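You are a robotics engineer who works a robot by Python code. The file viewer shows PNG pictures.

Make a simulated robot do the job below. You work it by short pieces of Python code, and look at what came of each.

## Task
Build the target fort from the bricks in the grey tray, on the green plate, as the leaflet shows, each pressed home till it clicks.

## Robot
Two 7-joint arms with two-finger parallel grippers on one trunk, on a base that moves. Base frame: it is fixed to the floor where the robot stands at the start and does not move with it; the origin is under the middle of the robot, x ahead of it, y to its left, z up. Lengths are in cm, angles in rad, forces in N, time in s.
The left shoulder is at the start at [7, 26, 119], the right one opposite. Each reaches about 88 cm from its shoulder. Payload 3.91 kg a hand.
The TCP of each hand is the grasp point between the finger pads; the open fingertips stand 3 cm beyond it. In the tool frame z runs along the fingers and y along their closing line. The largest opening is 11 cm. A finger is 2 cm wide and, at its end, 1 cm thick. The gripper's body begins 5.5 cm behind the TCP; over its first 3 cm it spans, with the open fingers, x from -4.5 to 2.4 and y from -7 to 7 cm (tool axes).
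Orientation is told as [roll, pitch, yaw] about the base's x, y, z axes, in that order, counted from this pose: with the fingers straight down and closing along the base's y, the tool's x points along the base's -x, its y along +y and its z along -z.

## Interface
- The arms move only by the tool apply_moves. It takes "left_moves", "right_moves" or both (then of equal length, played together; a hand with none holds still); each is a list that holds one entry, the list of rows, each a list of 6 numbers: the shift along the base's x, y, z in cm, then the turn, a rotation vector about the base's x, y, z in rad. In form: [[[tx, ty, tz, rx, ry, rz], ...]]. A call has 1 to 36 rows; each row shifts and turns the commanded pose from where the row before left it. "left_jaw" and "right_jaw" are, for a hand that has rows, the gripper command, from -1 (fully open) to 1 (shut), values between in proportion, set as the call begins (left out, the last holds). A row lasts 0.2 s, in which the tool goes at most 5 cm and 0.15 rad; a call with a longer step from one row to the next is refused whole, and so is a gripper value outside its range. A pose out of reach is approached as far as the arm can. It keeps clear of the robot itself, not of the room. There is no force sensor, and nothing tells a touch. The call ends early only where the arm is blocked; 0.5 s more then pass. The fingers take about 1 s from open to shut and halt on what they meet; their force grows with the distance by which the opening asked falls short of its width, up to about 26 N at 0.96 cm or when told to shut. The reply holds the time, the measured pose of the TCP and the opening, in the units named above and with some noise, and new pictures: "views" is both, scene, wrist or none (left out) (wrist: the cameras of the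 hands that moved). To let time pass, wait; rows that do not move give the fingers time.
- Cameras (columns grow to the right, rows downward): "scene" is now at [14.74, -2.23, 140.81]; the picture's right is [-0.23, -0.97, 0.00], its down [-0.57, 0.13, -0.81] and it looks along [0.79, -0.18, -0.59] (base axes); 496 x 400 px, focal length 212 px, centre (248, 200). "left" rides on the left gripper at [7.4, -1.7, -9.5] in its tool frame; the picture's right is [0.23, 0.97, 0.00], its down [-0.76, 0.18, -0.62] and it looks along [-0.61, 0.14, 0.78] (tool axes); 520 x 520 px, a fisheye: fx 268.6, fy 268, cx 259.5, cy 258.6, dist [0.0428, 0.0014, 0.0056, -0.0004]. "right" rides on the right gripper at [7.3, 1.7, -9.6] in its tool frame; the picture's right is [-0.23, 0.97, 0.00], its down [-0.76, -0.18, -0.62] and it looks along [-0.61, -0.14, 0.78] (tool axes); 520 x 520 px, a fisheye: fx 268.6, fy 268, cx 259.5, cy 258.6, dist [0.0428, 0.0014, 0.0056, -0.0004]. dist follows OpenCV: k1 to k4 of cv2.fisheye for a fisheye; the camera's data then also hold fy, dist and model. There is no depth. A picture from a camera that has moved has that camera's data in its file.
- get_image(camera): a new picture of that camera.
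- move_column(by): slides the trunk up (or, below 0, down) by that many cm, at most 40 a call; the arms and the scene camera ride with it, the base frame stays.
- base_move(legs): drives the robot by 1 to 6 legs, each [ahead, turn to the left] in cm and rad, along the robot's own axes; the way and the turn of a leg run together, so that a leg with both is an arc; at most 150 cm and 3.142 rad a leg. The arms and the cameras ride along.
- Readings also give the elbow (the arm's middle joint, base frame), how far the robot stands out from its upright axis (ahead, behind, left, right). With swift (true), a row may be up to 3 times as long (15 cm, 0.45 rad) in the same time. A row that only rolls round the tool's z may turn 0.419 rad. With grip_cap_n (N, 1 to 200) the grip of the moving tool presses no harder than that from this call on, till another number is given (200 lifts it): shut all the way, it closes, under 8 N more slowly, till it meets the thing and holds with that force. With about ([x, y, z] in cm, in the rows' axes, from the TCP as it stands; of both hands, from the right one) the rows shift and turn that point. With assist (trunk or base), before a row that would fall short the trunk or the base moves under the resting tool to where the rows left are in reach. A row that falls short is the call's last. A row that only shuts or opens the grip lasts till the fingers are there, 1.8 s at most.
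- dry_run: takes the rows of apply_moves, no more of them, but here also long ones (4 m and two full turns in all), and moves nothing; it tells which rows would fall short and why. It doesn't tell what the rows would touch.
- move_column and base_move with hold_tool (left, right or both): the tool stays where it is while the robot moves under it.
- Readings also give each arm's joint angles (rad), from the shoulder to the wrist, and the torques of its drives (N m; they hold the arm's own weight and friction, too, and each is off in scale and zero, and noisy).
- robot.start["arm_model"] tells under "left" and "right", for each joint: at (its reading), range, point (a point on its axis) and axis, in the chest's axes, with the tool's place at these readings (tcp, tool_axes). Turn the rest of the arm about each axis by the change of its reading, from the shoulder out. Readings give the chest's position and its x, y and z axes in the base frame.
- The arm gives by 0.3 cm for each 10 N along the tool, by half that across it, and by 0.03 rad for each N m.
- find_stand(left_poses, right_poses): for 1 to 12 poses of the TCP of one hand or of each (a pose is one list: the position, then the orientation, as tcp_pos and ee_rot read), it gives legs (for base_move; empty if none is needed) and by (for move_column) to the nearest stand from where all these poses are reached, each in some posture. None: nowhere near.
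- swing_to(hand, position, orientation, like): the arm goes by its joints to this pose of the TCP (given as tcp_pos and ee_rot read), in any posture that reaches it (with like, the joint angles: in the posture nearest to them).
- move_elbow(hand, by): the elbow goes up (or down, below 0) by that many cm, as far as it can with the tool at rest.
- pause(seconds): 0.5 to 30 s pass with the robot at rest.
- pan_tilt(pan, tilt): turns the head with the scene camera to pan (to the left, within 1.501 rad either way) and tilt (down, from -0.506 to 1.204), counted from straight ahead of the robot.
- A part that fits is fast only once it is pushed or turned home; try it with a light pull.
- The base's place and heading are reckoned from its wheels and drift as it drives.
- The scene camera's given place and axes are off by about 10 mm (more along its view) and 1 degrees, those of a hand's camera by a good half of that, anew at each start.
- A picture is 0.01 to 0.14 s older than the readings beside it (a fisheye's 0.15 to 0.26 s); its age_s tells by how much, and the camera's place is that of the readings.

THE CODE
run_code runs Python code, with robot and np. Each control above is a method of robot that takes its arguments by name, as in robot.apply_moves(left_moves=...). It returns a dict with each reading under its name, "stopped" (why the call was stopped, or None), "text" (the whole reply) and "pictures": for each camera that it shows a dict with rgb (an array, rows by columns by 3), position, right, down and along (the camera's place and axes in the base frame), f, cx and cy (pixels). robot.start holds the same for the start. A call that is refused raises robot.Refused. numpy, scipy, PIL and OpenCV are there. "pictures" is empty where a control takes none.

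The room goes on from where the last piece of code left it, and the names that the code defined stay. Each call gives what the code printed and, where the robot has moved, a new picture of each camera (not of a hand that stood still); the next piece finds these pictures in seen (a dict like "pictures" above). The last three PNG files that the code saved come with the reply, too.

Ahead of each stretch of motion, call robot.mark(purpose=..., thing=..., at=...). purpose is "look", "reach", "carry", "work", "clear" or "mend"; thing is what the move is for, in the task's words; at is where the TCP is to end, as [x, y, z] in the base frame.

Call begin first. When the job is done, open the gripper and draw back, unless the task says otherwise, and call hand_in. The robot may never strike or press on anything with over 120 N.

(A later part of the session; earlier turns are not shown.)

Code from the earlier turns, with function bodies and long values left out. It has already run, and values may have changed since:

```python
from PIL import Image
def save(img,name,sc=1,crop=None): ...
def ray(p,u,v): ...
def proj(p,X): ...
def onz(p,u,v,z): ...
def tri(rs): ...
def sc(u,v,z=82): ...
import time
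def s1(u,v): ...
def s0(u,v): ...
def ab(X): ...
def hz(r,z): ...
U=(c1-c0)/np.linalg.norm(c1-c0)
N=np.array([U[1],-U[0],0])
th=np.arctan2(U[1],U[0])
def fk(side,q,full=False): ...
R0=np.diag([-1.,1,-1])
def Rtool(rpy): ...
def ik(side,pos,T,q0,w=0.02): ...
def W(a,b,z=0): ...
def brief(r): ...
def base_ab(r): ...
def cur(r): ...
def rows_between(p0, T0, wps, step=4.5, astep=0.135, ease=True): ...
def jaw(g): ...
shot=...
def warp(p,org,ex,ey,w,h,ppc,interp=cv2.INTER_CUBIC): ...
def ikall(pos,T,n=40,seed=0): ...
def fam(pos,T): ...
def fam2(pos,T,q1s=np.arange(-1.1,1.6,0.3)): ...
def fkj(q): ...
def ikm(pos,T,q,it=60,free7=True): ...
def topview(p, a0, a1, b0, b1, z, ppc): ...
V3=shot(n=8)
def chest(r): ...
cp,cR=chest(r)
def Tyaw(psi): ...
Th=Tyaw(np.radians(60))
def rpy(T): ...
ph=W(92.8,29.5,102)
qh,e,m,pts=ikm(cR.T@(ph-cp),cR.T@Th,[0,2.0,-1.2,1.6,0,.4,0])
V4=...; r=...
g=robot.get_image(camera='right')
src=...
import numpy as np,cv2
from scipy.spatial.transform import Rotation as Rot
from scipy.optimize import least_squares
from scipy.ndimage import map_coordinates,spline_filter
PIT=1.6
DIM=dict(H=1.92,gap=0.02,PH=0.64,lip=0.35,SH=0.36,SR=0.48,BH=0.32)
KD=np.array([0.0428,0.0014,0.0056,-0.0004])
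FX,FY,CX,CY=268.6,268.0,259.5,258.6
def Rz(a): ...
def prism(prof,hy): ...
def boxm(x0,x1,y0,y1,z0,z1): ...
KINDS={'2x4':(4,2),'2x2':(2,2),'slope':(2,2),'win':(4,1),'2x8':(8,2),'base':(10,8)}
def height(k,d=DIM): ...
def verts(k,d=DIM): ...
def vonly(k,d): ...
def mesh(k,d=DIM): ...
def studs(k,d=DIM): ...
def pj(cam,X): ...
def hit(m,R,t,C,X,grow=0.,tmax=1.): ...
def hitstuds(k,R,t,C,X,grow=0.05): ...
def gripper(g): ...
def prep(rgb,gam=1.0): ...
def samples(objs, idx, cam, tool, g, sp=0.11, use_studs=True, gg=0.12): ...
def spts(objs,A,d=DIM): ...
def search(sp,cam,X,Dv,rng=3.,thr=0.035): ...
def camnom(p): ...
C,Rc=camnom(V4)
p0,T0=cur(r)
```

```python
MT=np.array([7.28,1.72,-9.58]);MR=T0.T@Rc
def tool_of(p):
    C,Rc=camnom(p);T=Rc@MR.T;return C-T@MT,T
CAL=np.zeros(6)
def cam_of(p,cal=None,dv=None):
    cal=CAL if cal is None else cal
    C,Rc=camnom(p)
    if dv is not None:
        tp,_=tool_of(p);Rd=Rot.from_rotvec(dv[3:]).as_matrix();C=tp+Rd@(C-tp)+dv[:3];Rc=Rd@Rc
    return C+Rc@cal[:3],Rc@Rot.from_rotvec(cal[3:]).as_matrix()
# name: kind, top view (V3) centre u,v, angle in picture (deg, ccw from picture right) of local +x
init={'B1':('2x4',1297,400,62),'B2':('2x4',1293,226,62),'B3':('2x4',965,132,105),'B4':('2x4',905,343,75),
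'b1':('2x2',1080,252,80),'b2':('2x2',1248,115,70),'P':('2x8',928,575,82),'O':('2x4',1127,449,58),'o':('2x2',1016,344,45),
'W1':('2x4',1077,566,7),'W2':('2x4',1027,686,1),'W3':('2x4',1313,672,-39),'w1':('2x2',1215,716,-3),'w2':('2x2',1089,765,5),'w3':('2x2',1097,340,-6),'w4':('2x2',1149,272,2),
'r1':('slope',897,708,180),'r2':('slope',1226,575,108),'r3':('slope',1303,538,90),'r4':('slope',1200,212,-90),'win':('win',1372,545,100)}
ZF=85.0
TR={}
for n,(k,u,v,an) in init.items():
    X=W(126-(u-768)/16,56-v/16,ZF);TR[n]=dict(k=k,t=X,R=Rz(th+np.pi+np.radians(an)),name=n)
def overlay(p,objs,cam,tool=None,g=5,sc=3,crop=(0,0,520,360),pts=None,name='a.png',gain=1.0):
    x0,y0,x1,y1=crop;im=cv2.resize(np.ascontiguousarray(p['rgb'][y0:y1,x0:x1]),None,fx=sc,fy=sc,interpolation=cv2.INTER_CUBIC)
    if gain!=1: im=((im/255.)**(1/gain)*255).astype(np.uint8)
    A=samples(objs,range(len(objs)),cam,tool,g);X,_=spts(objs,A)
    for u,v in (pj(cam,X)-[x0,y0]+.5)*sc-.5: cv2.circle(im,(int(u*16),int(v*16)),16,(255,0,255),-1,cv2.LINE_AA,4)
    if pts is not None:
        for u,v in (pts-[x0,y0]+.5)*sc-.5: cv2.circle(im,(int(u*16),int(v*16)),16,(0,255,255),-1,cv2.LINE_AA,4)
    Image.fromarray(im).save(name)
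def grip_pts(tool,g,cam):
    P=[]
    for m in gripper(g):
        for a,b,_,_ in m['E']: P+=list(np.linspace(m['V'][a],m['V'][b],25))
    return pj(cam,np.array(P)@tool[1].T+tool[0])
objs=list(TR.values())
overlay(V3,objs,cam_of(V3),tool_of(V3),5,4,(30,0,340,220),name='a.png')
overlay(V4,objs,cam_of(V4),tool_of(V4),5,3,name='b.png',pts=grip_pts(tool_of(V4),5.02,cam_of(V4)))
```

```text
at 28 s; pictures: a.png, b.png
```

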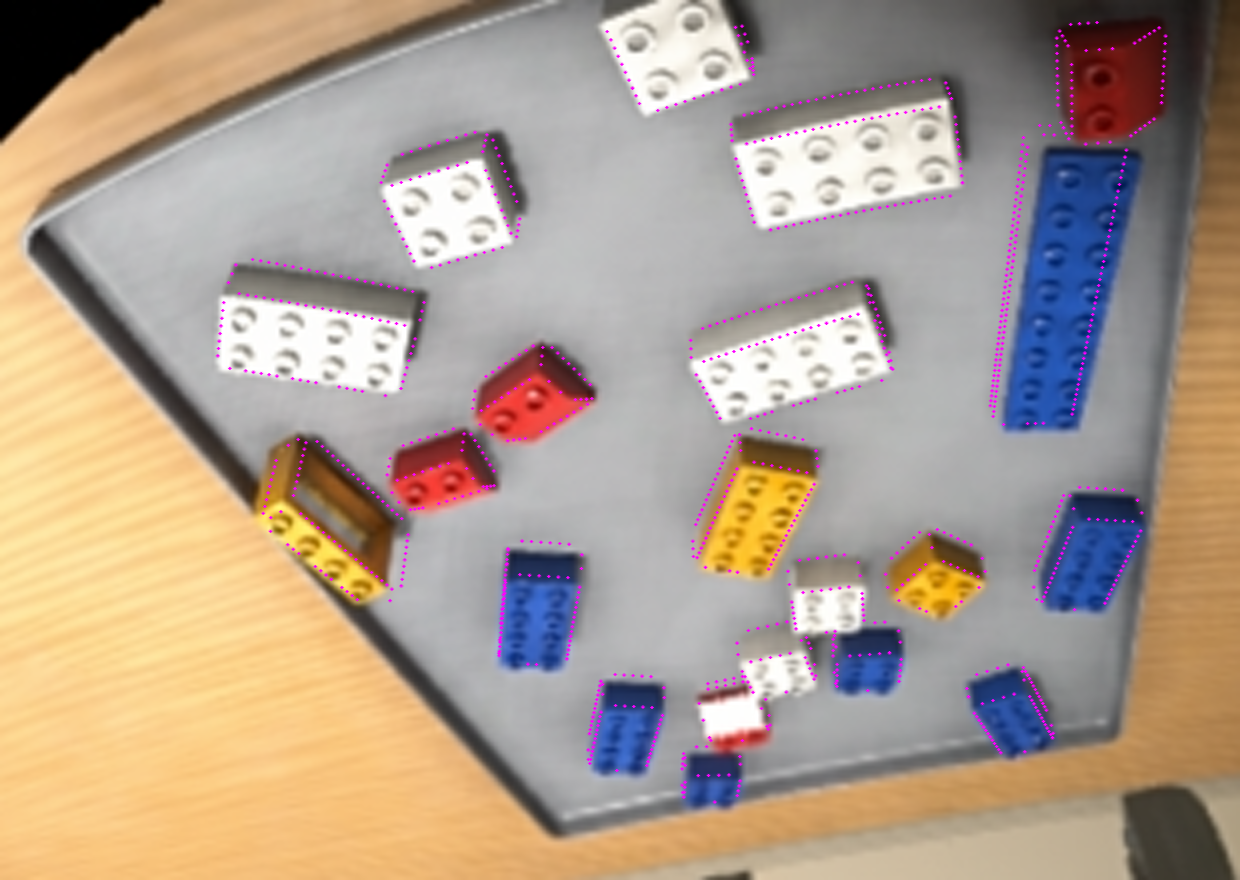

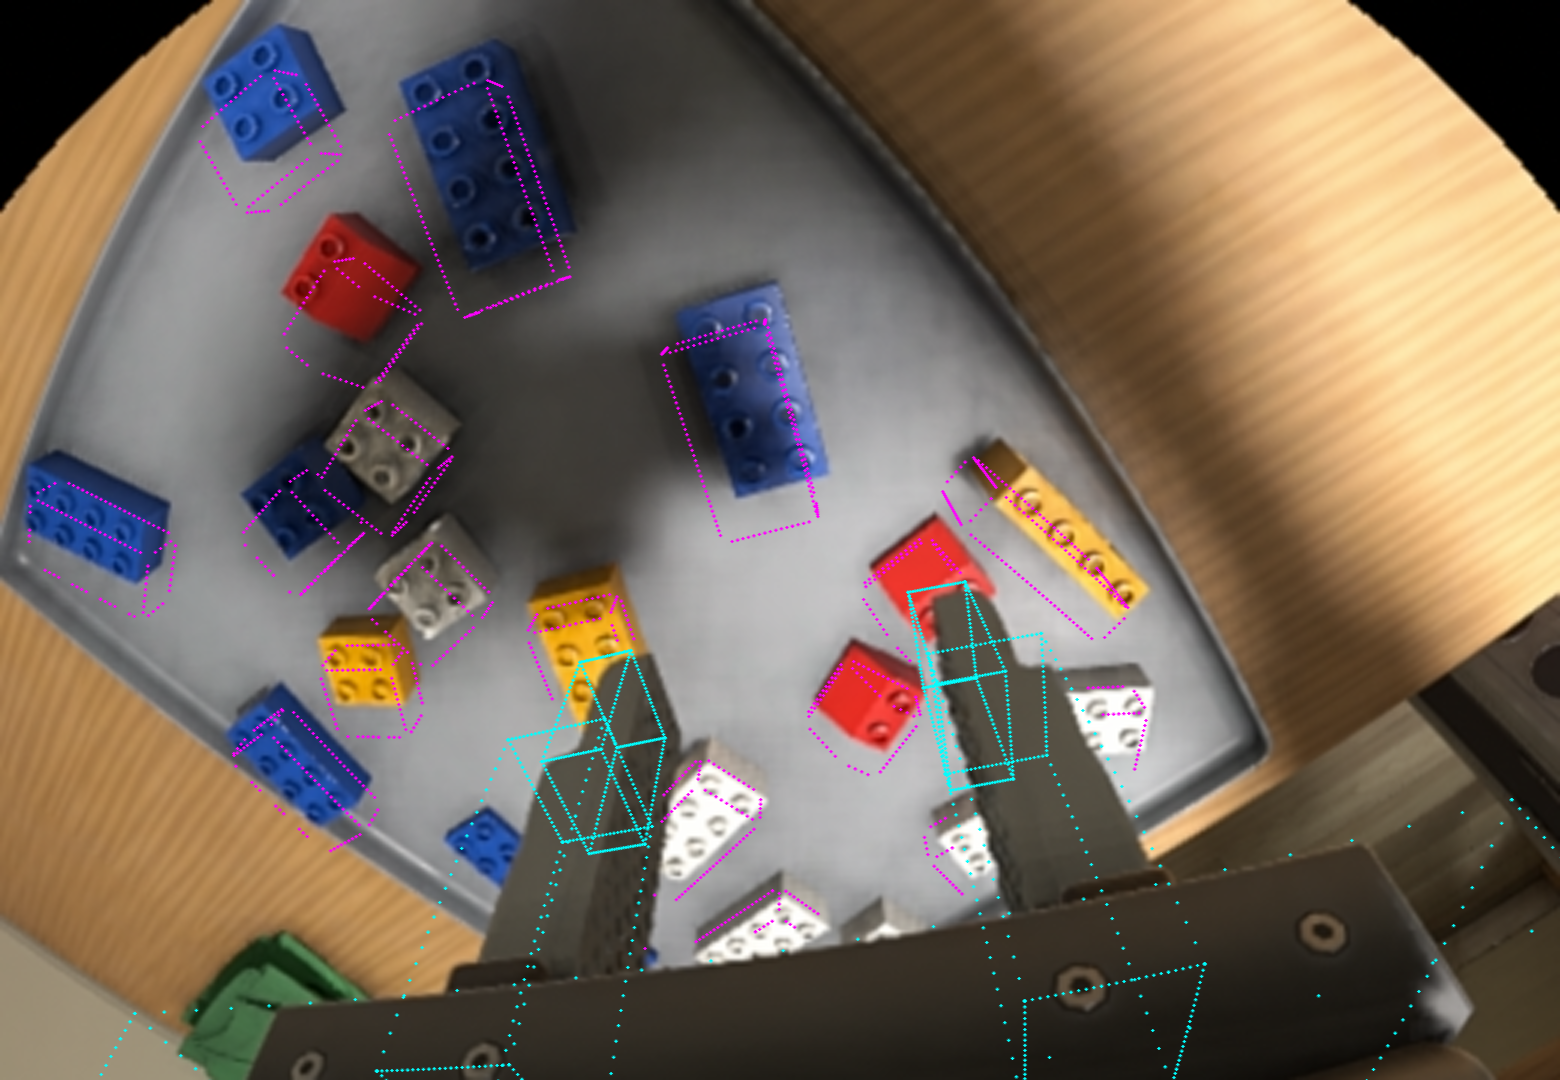

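```python
src2=r'''
def gn(x0,sig,build,views,rngs=(4,3,2,1.5,1.5),mu=None,verbose=False,c=0.35,gam=1.0,use_sil=False):
    # build(x,vi)->(cam,objs,idx,dims,tool,gap)
    x=np.array(x0,float);sig=np.array(sig,float);mu=x.copy() if mu is None else np.array(mu,float);free=np.where(sig>0)[0]
    sps=[prep(v['rgb'],gam) for v in views]
    for rng in rngs:
        M=[]
        for vi in range(len(views)):
            cam,objs,idx,d,tool,g=build(x,vi);A=samples(objs,idx,cam,tool,g)
            if use_sil: A=A[A[:,4]>0]
            X,Dv=spts(objs,A,d);q,n,w=search(sps[vi],cam,X,Dv,rng);k=w>0;M.append((A[k],q[k],n[k],w[k]))
        def res(x):
            out=[]
            for vi,(A,q,n,w) in enumerate(M):
                cam,objs,idx,d,_,_=build(x,vi);X,_=spts(objs,A,d);out.append(((pj(cam,X)-q)*n).sum(1))
            return np.concatenate(out)
        w0=np.concatenate([m[3] for m in M]);r0=res(x);J=np.zeros((len(r0),len(free)))
        for a,i in enumerate(free):
            y=x.copy();y[i]+=1e-4;J[:,a]=(res(y)-r0)/1e-4
        dx=np.zeros(len(free));Pm=np.diag(1/sig[free]**2)
        for cc in (max(c,rng/2),max(c,rng/3),max(c,rng/5),max(c,rng/6),max(c,rng/6)):
            rr=r0+J@dx;w=w0/(1+(rr/cc)**2)/1.0**2
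            Hh=J.T@(J*w[:,None])+Pm;dx=-np.linalg.solve(Hh,J.T@(w*r0)+Pm@(x-mu)[free])
        x[free]+=dx;rr=r0+J@dx
        if verbose: print(rng,len(rr),'med',np.median(np.abs(rr)).round(3),'inl',(np.abs(rr)<.5).mean().round(2))
    sd=np.zeros(len(x));sd[free]=np.sqrt(np.diag(np.linalg.inv(Hh)))
    return x,dict(sd=sd,M=M,r=rr,med=np.median(np.abs(rr)),inl=(np.abs(rr)<.5).mean(),n=len(rr))
def yaw_of(R): return np.arctan2(R[1,0],R[0,0])
'''
open('vis.py','a').write(src2);exec(src2)
# rough calibration from a few hand-picked corner pairs
names=list(TR)
TR['P']['t']=TR['P']['t']+0.65*U+1.1*N
TR['win']['t']=TR['win']['t']-0.4*U
def b3(x,vi):
    objs=[dict(k=TR[n]['k'],t=np.r_[x[3*i:3*i+2],ZF],R=Rz(x[3*i+2])) for i,n in enumerate(names)]
    return cam_of(V3),objs,range(len(objs)),DIM,tool_of(V3),5.
x0=np.concatenate([np.r_[TR[n]['t'][:2],yaw_of(TR[n]['R'])] for n in names])
t0=time.time();x3,inf=gn(x0,[.5,.5,.1]*21,b3,[V3],verbose=True);print(time.time()-t0)
ob3=b3(x3,0)[1]
corr=[('B1',(778,281)),('B1',(829,474)),('B1',(735,497)),('B2',(401,83)),('B2',(470,272)),('b2',(281,24)),('B3',(137,584)),('o',(402,706)),('B4',(318,825)),('W3',(1152,686)),('O',(529,604)),('W1',(767,799))]
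XX=[];UV=[]
for n,uv in corr:
    o=ob3[names.index(n)];V=(vonly(o['k'],DIM)@o['R'].T+o['t']);V=V[V[:,2]>ZF+1];uv=(np.array(uv)+.5)/3-.5
    k=np.linalg.norm(pj(cam_of(V4),V)-(uv+[-3,12]),axis=1).argmin();XX.append(V[k]);UV.append(uv)
XX=np.array(XX);UV=np.array(UV)
rs3=pj(cam_of(V3),XX)
def f(x):
    X=x[6:].reshape(-1,3)
    return np.r_[(pj(cam_of(V3,x[:6]),X)-rs3).ravel(),(pj(cam_of(V4,x[:6]),X)-UV).ravel(),x[:3]/.5,x[3:6]/.01,(X[:,2]-X[:,2].mean())*10]
sol=least_squares(f,np.r_[np.zeros(6),XX.ravel()]);print(sol.x[:6],sol.x[8::3].mean(),np.round(sol.fun[:48],1))
```

```text
4 1125 med 0.34 inl 0.68
3 1137 med 0.3 inl 0.74
2 1134 med 0.276 inl 0.74
1.5 1117 med 0.262 inl 0.76
1.5 1117 med 0.257 inl 0.75
1.456669807434082
[-0.0585 -0.1988 -0.304  -0.0005 -0.0065 -0.0001] 85.73544431227809 [-0.6 -0.4 -0.4 -0.1 -0.7 -0.  -1.2 -0.2 -0.2  0.1 -0.7 -0.1  0.1  0.7  0.8  0.4  0.   0.7  1.3 -0.5 -0.2 -0.6  0.7  0.2 -0.3 -0.  -0.2  0.  -0.4  0.2 -0.4  0.2 -0.1
  0.1 -0.2  0.1  0.2  0.1  0.5 -0.4  0.3  0.3  1.1 -0.3 -0.2 -0.1  0.6 -0.2]
at 28 s; pictures: none, as the robot has not moved
```

```python
cal=sol.x[:6].copy();zf=sol.x[8::3].mean()-1.92
def unproj(cam,uv):
    p=dict(position=cam[0],right=cam[1][:,0],down=cam[1][:,1],along=cam[1][:,2],f=FX,fy=FY,cx=CX,cy=CY,dist=KD,model='fisheye');return ray(p,*uv)
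xo=x3.copy()
for i,o in enumerate(ob3):
    hh=height(o['k'])*0.7
    uv=pj(cam_of(V3),(o['t']+[0,0,hh])[None])[0];xo[3*i:3*i+2]=hz(unproj(cam_of(V3,cal),uv),zf+hh)[:2]
VV=[V3,V4]
def bBA(x,vi):
    d=dict(DIM);d.update(H=x[7],gap=x[8],PH=x[9],lip=x[10]);y=x[11+6*len(VV):]
    objs=[dict(k=TR[n]['k'],t=np.r_[y[3*i:3*i+2],x[6]],R=Rz(y[3*i+2])) for i,n in enumerate(names)]
    return cam_of(VV[vi],x[:6],x[11+6*vi:17+6*vi]),objs,range(len(objs)),d,tool_of(VV[vi]),5.
x0=np.r_[cal,zf,1.92,.02,.64,.35,np.zeros(12),xo];mu=x0.copy();mu[:6]=0
sig=np.r_[[.5]*3,[.01]*3,2,.3,.05,.3,.2,([.03]*3+[.001]*3)*2,[1,1,.2]*21]
for gam in (1.0,2.2):
    xb,inf=gn(x0,sig,bBA,VV,mu=mu,verbose=True,gam=gam,rngs=(4,3,3,2,1.5,1.5));print(xb[:11],inf['sd'][:11],xb[11:23],sep='\n')
    if gam==1: xb1=xb
cam,objs,_,_,tool,_=bBA(xb1,0);overlay(V3,objs,cam,tool,5,4.5,(30,0,340,220),name='a.png')
cam,objs,_,_,tool,_=bBA(xb1,1);overlay(V4,objs,cam,tool,5,3.5,(0,0,420,330),name='b.png',pts=grip_pts(tool,5.02,cam))
```

```text
4 2611 med 0.237 inl 0.77
3 2568 med 0.211 inl 0.81
3 2559 med 0.207 inl 0.82
2 2539 med 0.202 inl 0.82
1.5 2510 med 0.192 inl 0.84
1.5 2506 med 0.192 inl 0.85
[-0.032  -0.2247 -0.3412 -0.0041 -0.008   0.005  83.9673  1.8434 -0.0012  0.4936  0.4676]
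[0.1233 0.3206 0.2361 0.0017 0.0037 0.0032 0.3754 0.0179 0.0062 0.0604 0.054 ]
[ 0.0006 -0.0022 -0.0085  0.0006 -0.0005 -0.0015 -0.0014  0.002   0.0085  0.0001  0.0003  0.0016]
4 2384 med 0.201 inl 0.78
3 2347 med 0.187 inl 0.81
3 2348 med 0.187 inl 0.82
2 2289 med 0.176 inl 0.83
1.5 2263 med 0.169 inl 0.86
1.5 2240 med 0.167 inl 0.87
[-0.0182 -0.2318 -0.2745 -0.0042 -0.0088  0.0054 83.9377  1.9083  0.0052  0.6569  0.1817]
[0.1235 0.3208 0.2362 0.0018 0.0038 0.0032 0.3761 0.0188 0.0064 0.0582 0.0676]
[ 0.0007 -0.0021 -0.0075  0.0008 -0.0004 -0.0017 -0.0012  0.0015  0.0075  0.0003  0.0003  0.0018]
at 28 s; pictures: a.png, b.png
```

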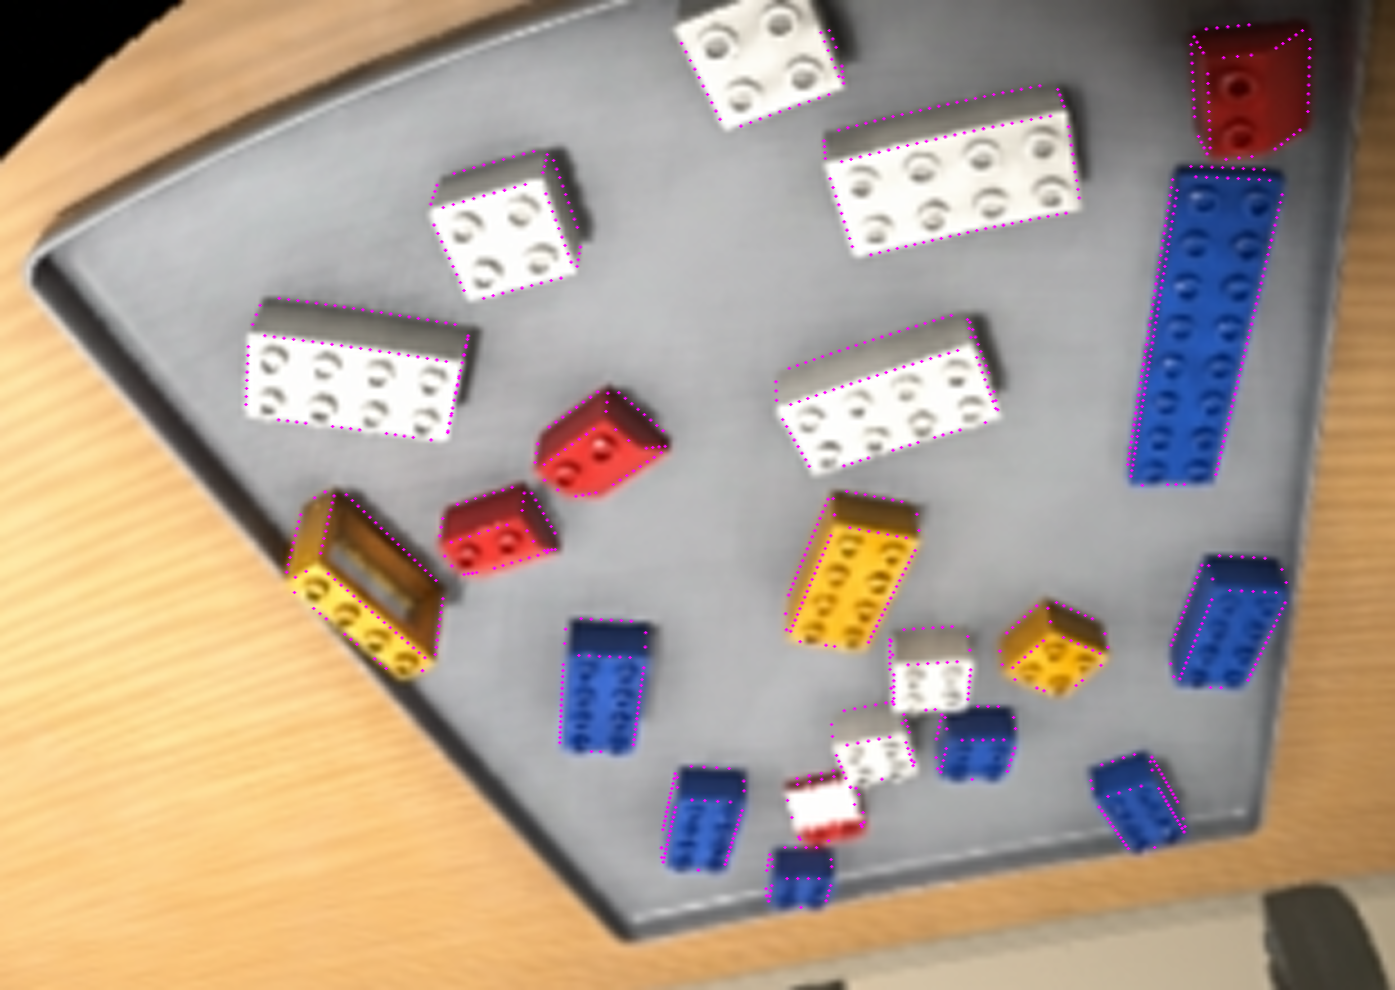

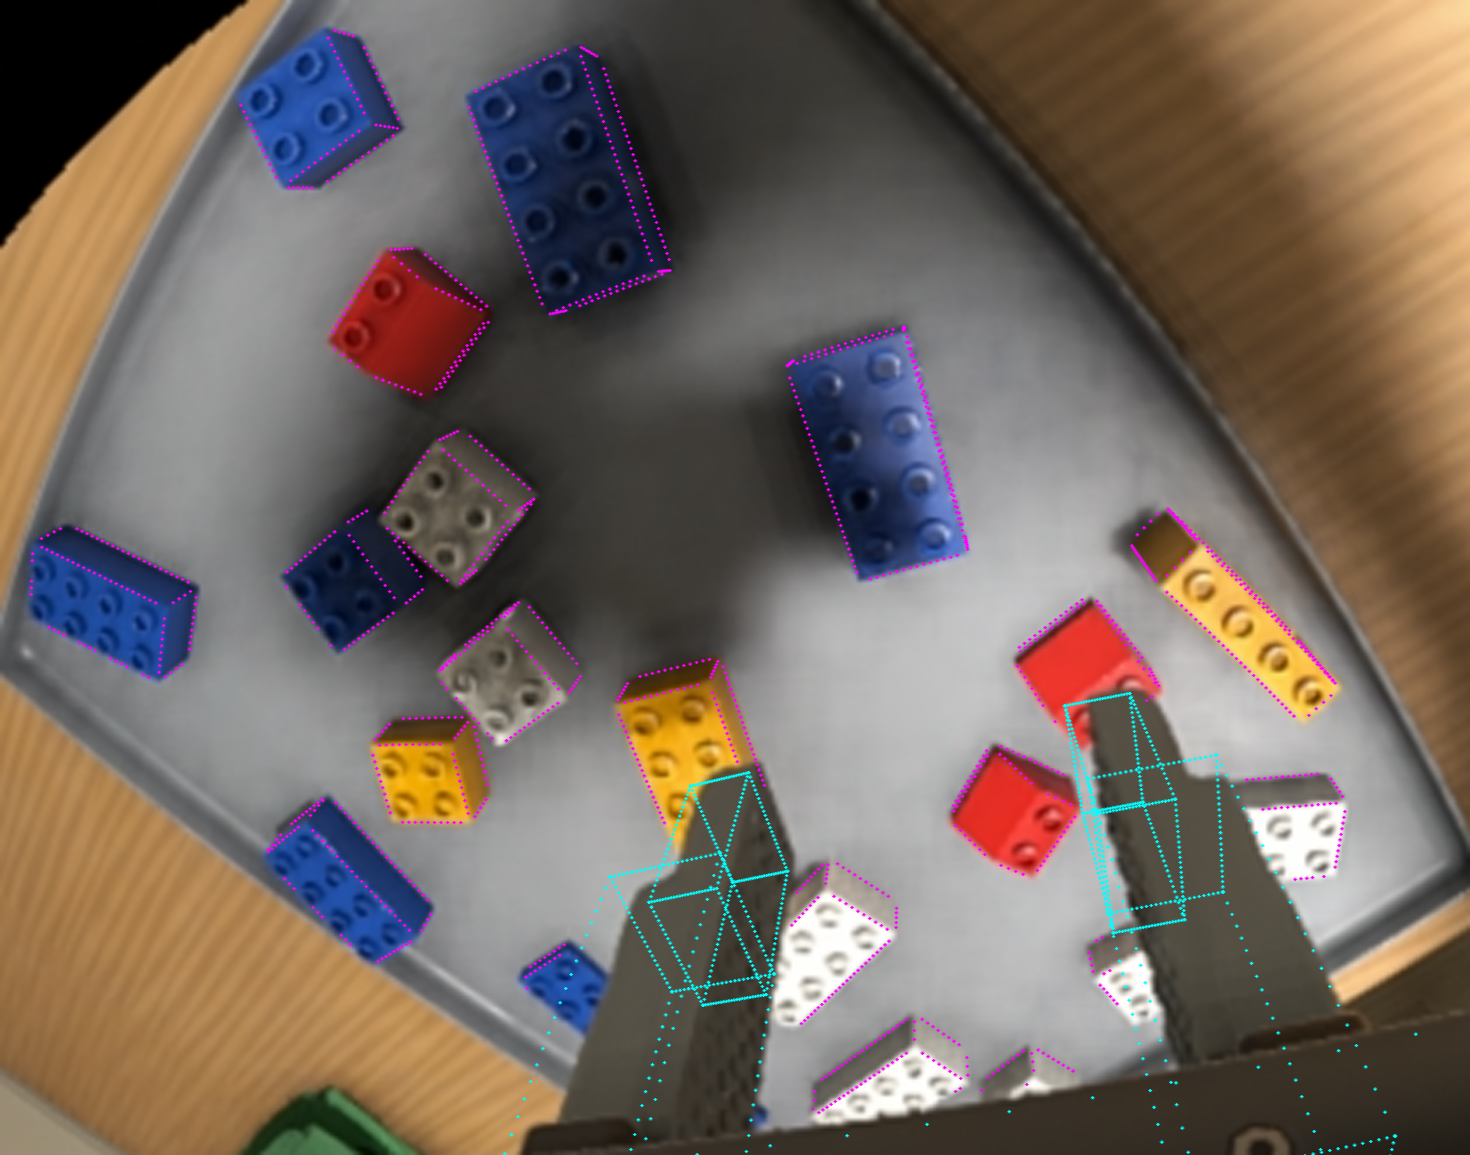

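```python
src=src.replace("""    w=np.where(ok&(b>thr)&(ln>0.06),np.clip(b/0.10,0,1),0)""","""    lum=np.maximum(prof.mean(0).mean(1),0.004);b=b/(2.2*lum**0.545)
    w=np.where(ok&(b>thr)&(ln>0.06),np.clip(b/0.10,0,1),0)""").replace("lip=0.35","lip=0.3").replace("gap=0.02","gap=0.01")
src2=src2.replace("gam=1.0","gam=2.2")
open('vis.py','w').write(src+src2);exec(src+src2)
xb,inf=gn(xb,sig,bBA,VV,mu=mu,verbose=False,rngs=(2,1.5,1.5));print(xb[:11],inf['med'],inf['inl'])
CAL=xb[:6].copy();ZF=xb[6]
for n,o in zip(names,bBA(xb,0)[1]): TR[n].update(o)
for n in names: print(n,ab(TR[n]['t'])[:2].round(2),np.degrees(yaw_of(TR[n]['R'])-th).round(1))
LOG=[]
CMD=[ph.copy(),Th.copy()]
def wrap(a): return (a+np.pi)%(2*np.pi)-np.pi
def go(wps,jawg=None,step=4.5,astep=0.135,check=True,cap=None,extra=0):
    global r
    rows=rows_between(CMD[0],CMD[1],wps,step,astep)+[[0.]*6]*extra
    return run(rows,jawg,check,cap)
def run(rows,jawg=None,check=True,cap=None):
    global r
    if check:
        dr=robot.dry_run(right_moves=[rows])['text']
        if not dr.startswith('every'): raise RuntimeError(dr)
    kw={}
    if jawg is not None: kw['right_jaw']=jaw(jawg)
    if cap is not None: kw['grip_cap_n']=cap
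    r=robot.apply_moves(right_moves=[rows],**kw)
    for w in rows: CMD[0]=CMD[0]+np.array(w[:3]);CMD[1]=Rot.from_rotvec(w[3:]).as_matrix()@CMD[1]
    p,T=cur(r)
    print('t',r['t'],'stop',r['stopped'],'tcp',ab(p).round(2),'err',(p-CMD[0]).round(2),Rot.from_matrix(T@CMD[1].T).as_rotvec().round(3),'gap',r['right_finger_gap'],'q',np.round(r['right_joint angles'],2),'elb',ab(np.array(r['right_elbow'])).round(0))
    return r
def look(n=5):
    v=shot(n=n);v['g']=r['right_finger_gap'];v['read']=cur(r);v['cmd']=(CMD[0].copy(),CMD[1].copy());v['r']=r;v['rgb']=np.mean([q['rgb'] for q in v['all']],0);del v['all'];v['f32']=v['rgb'];v['rgb']=v['rgb'].round().astype(np.uint8);LOG.append(v);return v
o=TR['B1'];psi=wrap(yaw_of(o['R'])-th+np.pi);print(np.degrees(psi))
if psi<0: psi+=np.pi
go([(np.r_[o['t'][:2],91.3],Tyaw(psi))])
V5=look(6);objs=list(TR.values())
overlay(V5,objs,cam_of(V5),tool_of(V5),5,4,(100,50,420,330),name='b.png')
save(V5['rgb'],'a.png',8,(170,170,370,310))
```

```text
[-0.0235 -0.2216 -0.2594 -0.0041 -0.0087  0.0054 83.9524  1.9039  0.0084  0.664   0.1667] 0.17596571680093587 0.8556992724333063
B1 [91.87 31.87] -117.6
B2 [92.1  43.18] -118.9
B3 [113.39  49.59] -74.9
B4 [117.57  35.95] -104.8
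b1 [106.    41.61] -108.5
b2 [94.86 50.6 ] -113.7
P [116.53  21.36] -99.6
O [103.17  28.89] -121.5
o [110.23  35.78] -136.0
W1 [106.36  20.93] -173.0
W2 [109.74  13.3 ] -178.0
W3 [91.3  14.01] 143.5
w1 [97.7 11.3] -185.0
w2 [105.73   8.35] -173.4
w3 [104.98  35.6 ] -192.7
w4 [101.54  40.06] -182.0
r1 [118.09  12.29] 6.0
r2 [96.96 20.37] -68.8
r3 [91.97 22.73] -89.8
r4 [98.04 44.09] 90.3
win [87.22 21.77] -82.4
62.44826553489461
t 30.0 stop None tcp [92.   31.85 91.21] err [ 0.09  0.09 -0.09] [ 0.002 -0.003 -0.001] gap 5.02 q [ 0.05  1.78 -0.9   1.76 -0.7   0.06  0.6 ] elb [ 76.  29. 135.]
at 30 s; pictures: scene, right, b.png, a.png
```

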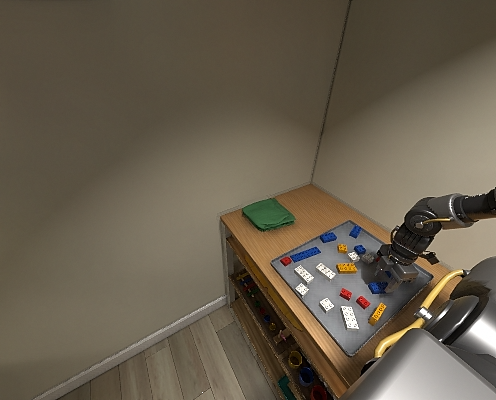

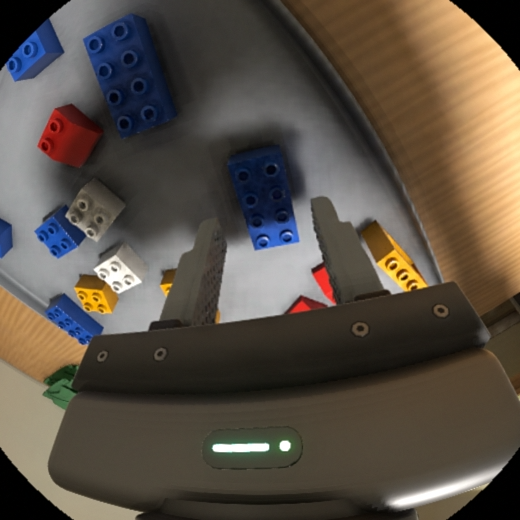

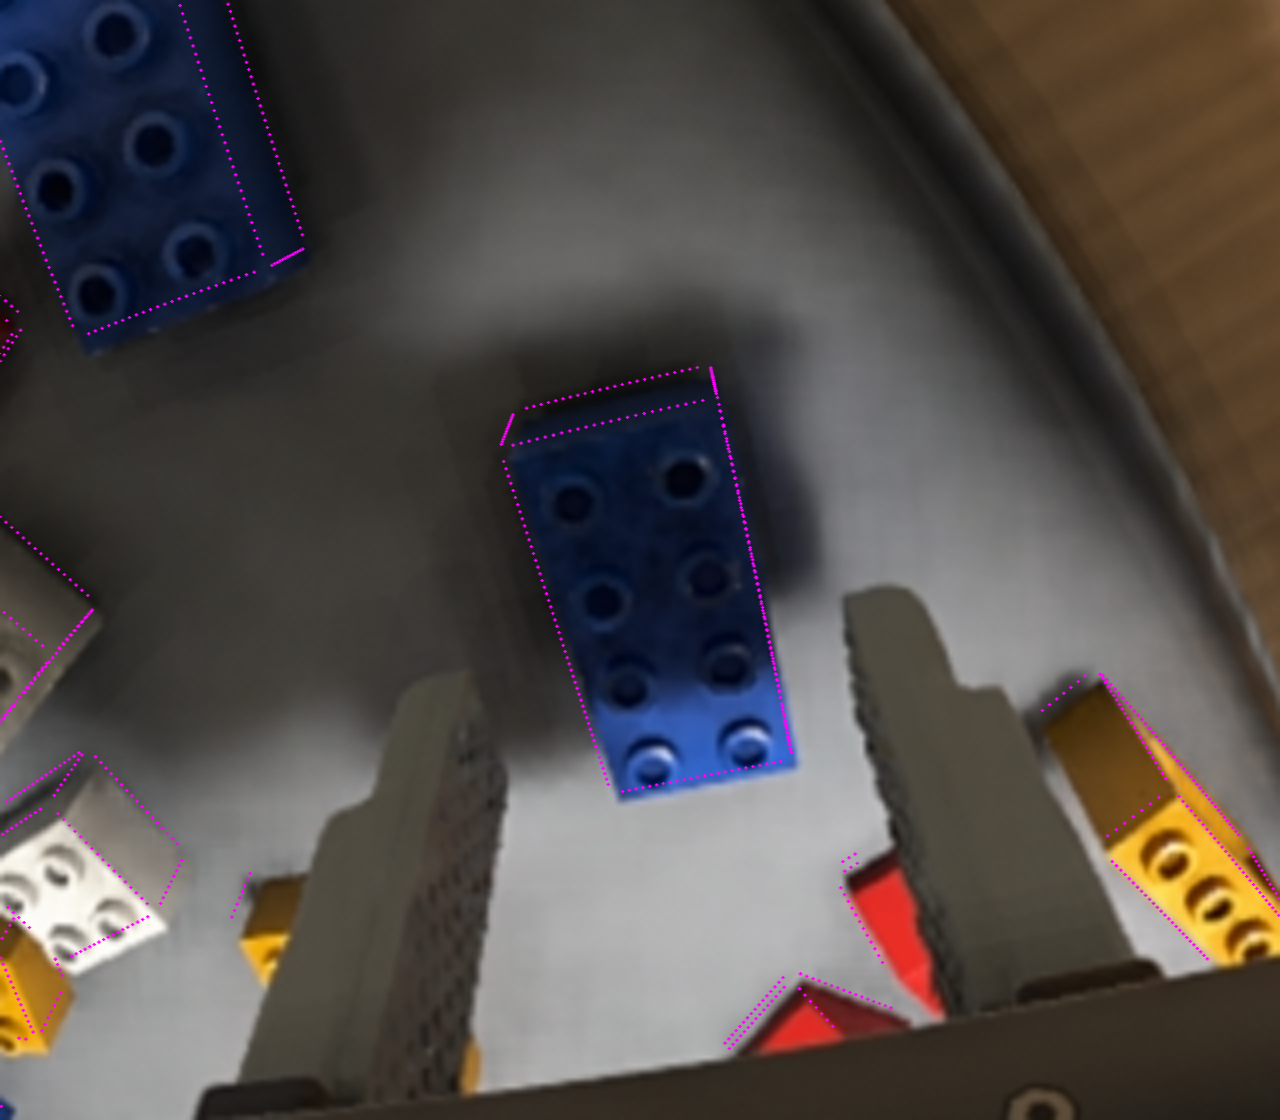

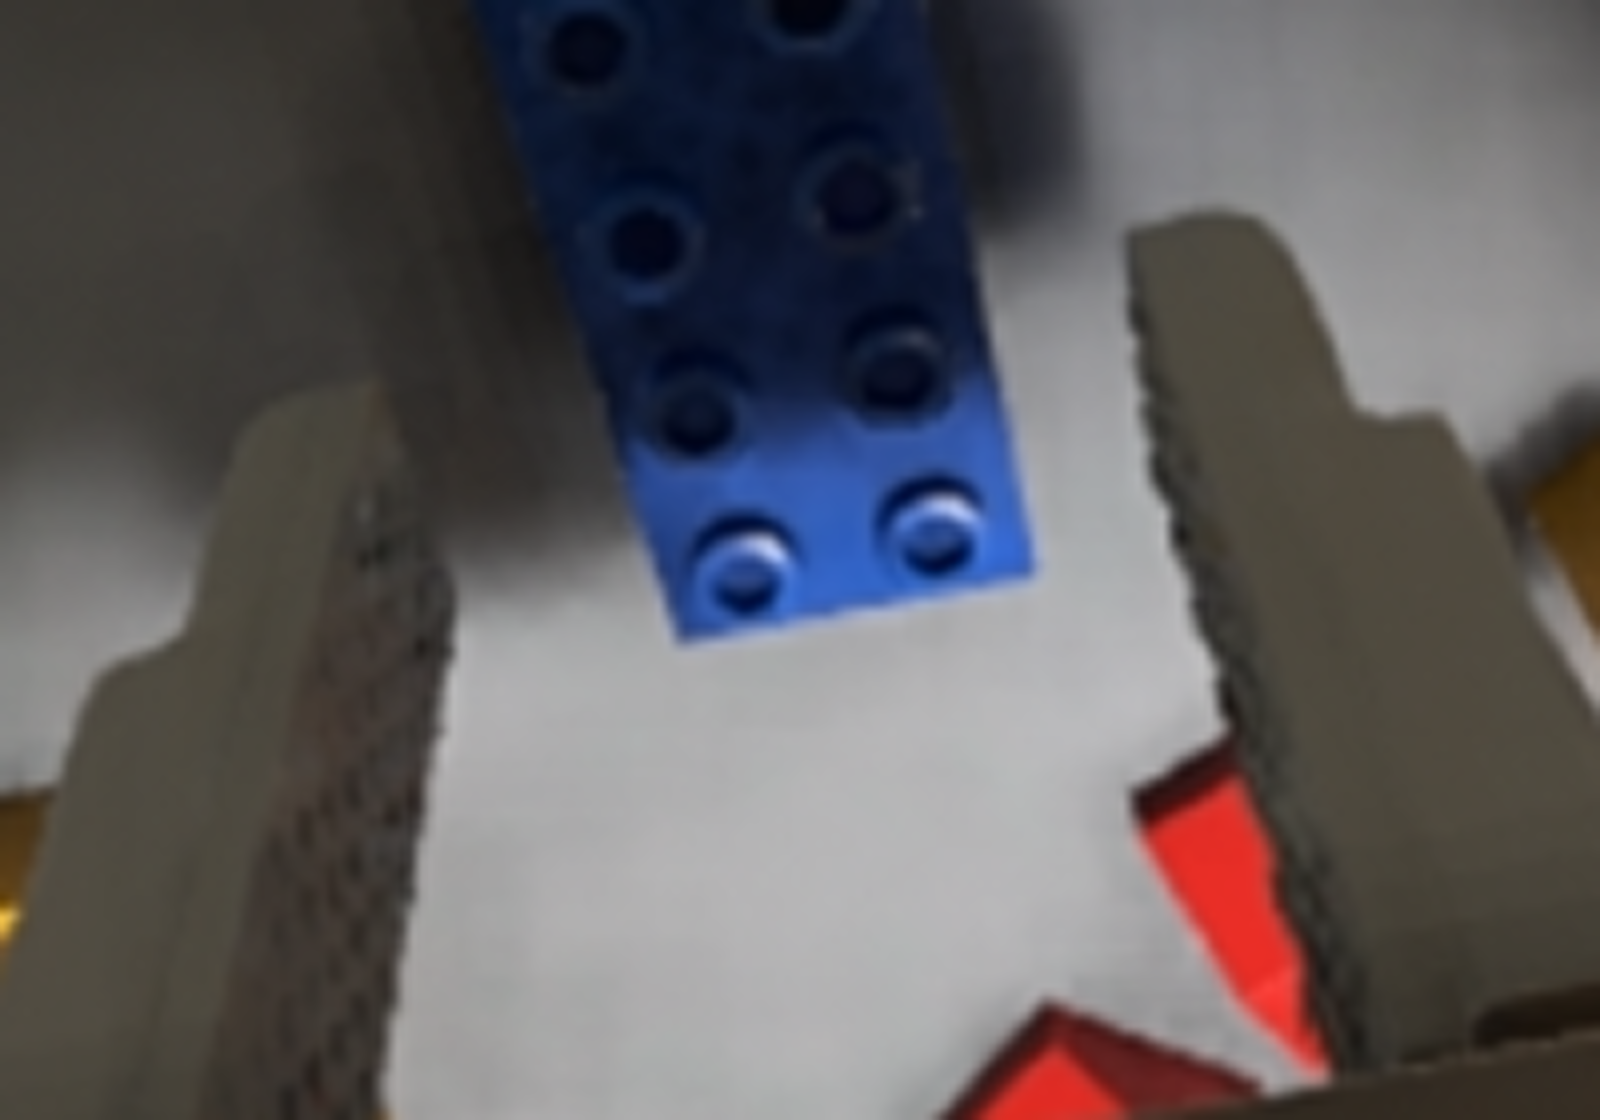

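```python
VV=[V3,V4,V5]
xo=xb[23:]
x0=np.r_[xb[:7],1.92,.01,.64,.3,np.zeros(18),xo];mu=x0.copy();mu[:6]=0
def tips(cal,g=5.02):
    cam=(MT+MR@cal[:3],MR@Rot.from_rotvec(cal[3:]).as_matrix())
    return pj(cam,np.array([[1,-g/2,3],[1,g/2,3],[-1,-g/2,3]]))
for sv in ([.03]*3+[.001]*3,[.06]*3+[.003]*3):
    sig=np.r_[[.5]*3,[.01]*3,2,0,0.01,0,0,sv*3,[1,1,.2]*21]
    xb,inf=gn(x0,sig,bBA,VV,mu=mu,rngs=(5,5,4,3,2,1.5,1.5));print(inf['med'],inf['inl'],xb[:11],inf['sd'][:11],xb[11:29].reshape(3,6),tips(xb[:6]),sep='\n')
print(tool_of(V5)[0]-V5['read'][0],tool_of(V5)[0]-V5['cmd'][0],Rot.from_matrix(tool_of(V5)[1]@V5['read'][1].T).as_rotvec(),Rot.from_matrix(tool_of(V5)[1]@V5['cmd'][1].T).as_rotvec())
cam,objs,_,_,tool,_=bBA(xb,2);overlay(V5,objs,cam,tool,5,3.5,(0,0,440,330),name='b.png',gain=1.4)
```

```text
0.19448324020954116
0.8384491114701131
[-0.3565 -0.3096 -0.2985 -0.0045  0.0006  0.0026 83.9894  1.92    0.0173  0.64    0.3   ]
[0.107  0.3183 0.227  0.0014 0.0032 0.003  0.3697 0.     0.0038 0.     0.    ]
[[-0.0016 -0.001  -0.0002  0.0008  0.0001 -0.0019]
 [-0.0356  0.0943  0.0138  0.002   0.0005  0.0055]
 [ 0.038  -0.0946 -0.0136 -0.0013  0.0003 -0.0038]]
[[216.851  221.5355]
 [307.8667 202.7623]
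 [227.6278 249.7935]]
0.15607420925794552
0.8583807202816138
[-0.3102 -0.2772 -0.2237 -0.0009 -0.0008  0.0034 83.8771  1.92    0.0144  0.64    0.3   ]
[0.1412 0.3217 0.2342 0.0021 0.0042 0.0038 0.3761 0.     0.0044 0.     0.    ]
[[-0.0046  0.0076  0.0248  0.0005  0.0003 -0.0039]
 [-0.0116  0.0689  0.0109  0.0038  0.0023  0.008 ]
 [ 0.0203 -0.0817 -0.0356 -0.0032  0.0001 -0.005 ]]
[[216.1647 221.7621]
 [307.5525 202.7541]
 [227.0706 250.1796]]
[0.0582 0.096  0.0013] [ 0.1433  0.1888 -0.0887] [ 0.     -0.0019  0.0016] [ 0.0024 -0.0046  0.0006]
at 30 s; pictures: b.png
```

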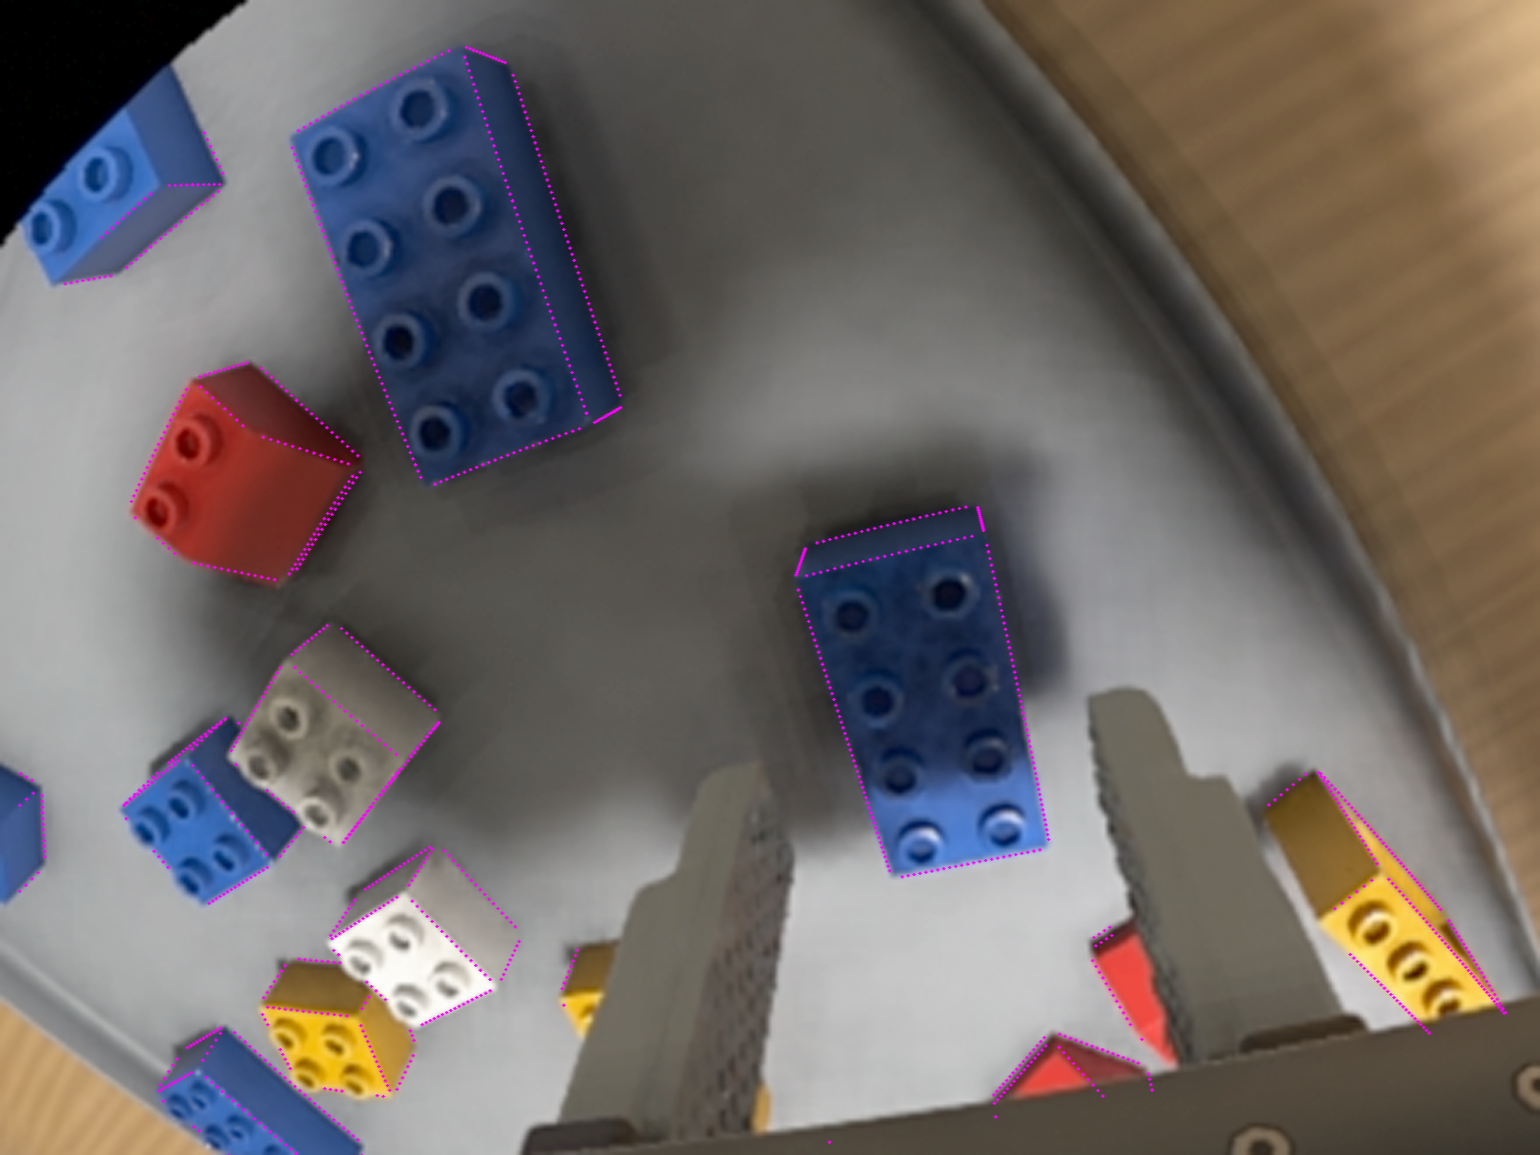

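```python
V5b=look(6)
print(V5b['position'],V5['position'],V5b['right'],V5['right'],V5b['age_s'],V5['age_s'])
def shift(a,b,crop=(30,10,300,170)):
    x0,y0,x1,y1=crop
    f=lambda p:cv2.cvtColor(p['rgb'][y0:y1,x0:x1],cv2.COLOR_RGB2GRAY).astype(np.float32)
    Wm=np.eye(2,3,dtype=np.float32);cc,Wm=cv2.findTransformECC(f(a),f(b),Wm,cv2.MOTION_EUCLIDEAN);return Wm[:,2],Wm[1,0]
print(shift(V5,V5b),shift(V5,seen['right']),seen['right']['position'],seen['right']['age_s'])
for v in (V3,V4,V5):
    print(np.abs(v['rgb'][430:470,200:310].astype(int)-V5b['rgb'][430:470,200:310]).mean(),shift(v,V5b,(60,330,460,500)))
```

```text
[128.94  46.27 100.77] [128.94  46.27 100.77] [-0.9964  0.0849 -0.0044] [-0.9964  0.0849 -0.0044] 0.174 0.174
(array([-0.0025,  0.001 ], dtype=float32), np.float32(-3.4882145e-05)) (array([-0.0008, -0.0029], dtype=float32), np.float32(7.0584734e-05)) [128.94  46.27 100.77] 0.174
20.296666666666667 (array([-7.8764, 11.6983], dtype=float32), np.float32(-0.06299273))
0.8728787878787879 (array([0.0762, 0.1237], dtype=float32), np.float32(-6.9115966e-05))
2.826363636363636 (array([0.0109, 0.0091], dtype=float32), np.float32(-7.722283e-05))
at 30 s; pictures: none, as the robot has not moved
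```

```python
src2=src2.replace("use_sil=False):","use_sil=False,extra=None):").replace("""        dx=np.zeros(len(free));Pm=np.diag(1/sig[free]**2)""","""        dx=np.zeros(len(free));Pm=np.diag(1/sig[free]**2);He=0;ge=0
        if extra is not None:
            e0=extra(x);Je=np.zeros((len(e0),len(free)))
            for a,i in enumerate(free):
                y=x.copy();y[i]+=1e-4;Je[:,a]=(extra(y)-e0)/1e-4
            He=Je.T@Je;ge=Je.T@e0""").replace("Hh=J.T@(J*w[:,None])+Pm;dx=-np.linalg.solve(Hh,J.T@(w*r0)+Pm@(x-mu)[free])","Hh=J.T@(J*w[:,None])+Pm+He;dx=-np.linalg.solve(Hh,J.T@(w*r0)+Pm@(x-mu)[free]+ge)")
open('vis.py','w').write(src+src2);exec(src+src2)
def tips(cal,g=5.02):
    cam=(MT+MR@cal[:3],MR@Rot.from_rotvec(cal[3:]).as_matrix())
    return pj(cam,np.array([[.95,-g/2,3],[.95,g/2,3],[-.95,-g/2,3]]))
TIP=np.array([[217.1,217.1],[310.4,199.0],[226.4,243.3]])
ext=lambda x:((tips(x[:6])-TIP)/np.array([[1,1.5],[1,1.5],[2,2.5]])).ravel()
sig=np.r_[[.5]*3,[.01]*3,2,0,0.01,0,0,([.06]*3+[.003,.003,.006])*3,[1,1,.2]*21]
xb,inf=gn(xb,sig,bBA,VV,mu=mu,rngs=(3,2,1.5,1.5),extra=ext);print(inf['med'],inf['inl'],xb[:11],inf['sd'][:11],xb[11:29].reshape(3,6),tips(xb[:6]),sep='\n')
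CAL=xb[:6].copy();ZF=xb[6]
cam,objs,_,_,tool,_=bBA(xb,2)
for n,o in zip(names,objs): TR[n].update(o)
def true_tool(cam):
    Rn=cam[1]@Rot.from_rotvec(CAL[3:]).as_matrix().T;T=Rn@MR.T;return cam[0]-Rn@CAL[:3]-T@MT,T
tt=true_tool(cam);print('brick in tool',tt[1].T@(TR['B1']['t']-tt[0]),yaw_of(tt[1].T@TR['B1']['R']), 'tool',ab(tt[0]),rpy(tt[1]))
```

```text
0.15458471184903524
0.8555524631227387
[-0.4271  0.0018 -0.3018  0.0004  0.0031  0.0013 84.1523  1.92    0.0175  0.64    0.3   ]
[0.0655 0.0663 0.097  0.0021 0.0036 0.0033 0.0976 0.     0.0043 0.     0.    ]
[[ 0.0199  0.031   0.0013  0.0018 -0.0009 -0.0036]
 [-0.0235  0.0559  0.0124  0.0036  0.0015  0.0093]
 [ 0.0074 -0.1012 -0.0139 -0.0031 -0.0013 -0.0039]]
[[217.8595 217.9334]
 [308.5371 199.2707]
 [227.9147 245.1131]]
brick in tool [-0.0391  0.0623  7.0448] -0.014310903503018738 tool [92.0456 31.8915 91.1973] [-0.0058126661885337105, 0.0014810541466181437, 1.7127248121689456]
at 30 s; pictures: none, as the robot has not moved
```

```python
dlt=tt[1]@np.array([-0.04,0.06,7.045-3.8])
dlt=np.r_[(TR['B1']['t']-tt[0])[:2],-(7.045-3.8)]
go([(CMD[0]+dlt,Rz(0.005)@CMD[1])],step=2.0)
run([[0.]*6],jawg=0,check=False)
V6=look(6)
print(r['right_joint torques'])
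cam=cam_of(V6);overlay(V6,list(TR.values()),cam,tool_of(V6),3.1,5,(130,100,400,330),name='b.png',gain=1.4)
```

```text
t 30.9 stop None tcp [91.92 31.9  88.02] err [ 0.08 -0.02 -0.03] [ 0.002 -0.002  0.004] gap 5.02 q [ 0.04  1.7  -0.9   1.7  -0.7   0.03  0.55] elb [ 77.  29. 132.]
t 31.9 stop None tcp [91.89 31.89 88.01] err [ 0.05 -0.03 -0.04] [ 0.002 -0.002  0.004] gap 3.03 q [ 0.04  1.7  -0.9   1.7  -0.7   0.03  0.55] elb [ 77.  29. 132.]
[6.32, 23.82, 4.99, -0.74, -0.15, -0.16, 0.01]
at 32 s; pictures: scene, right, b.png
```

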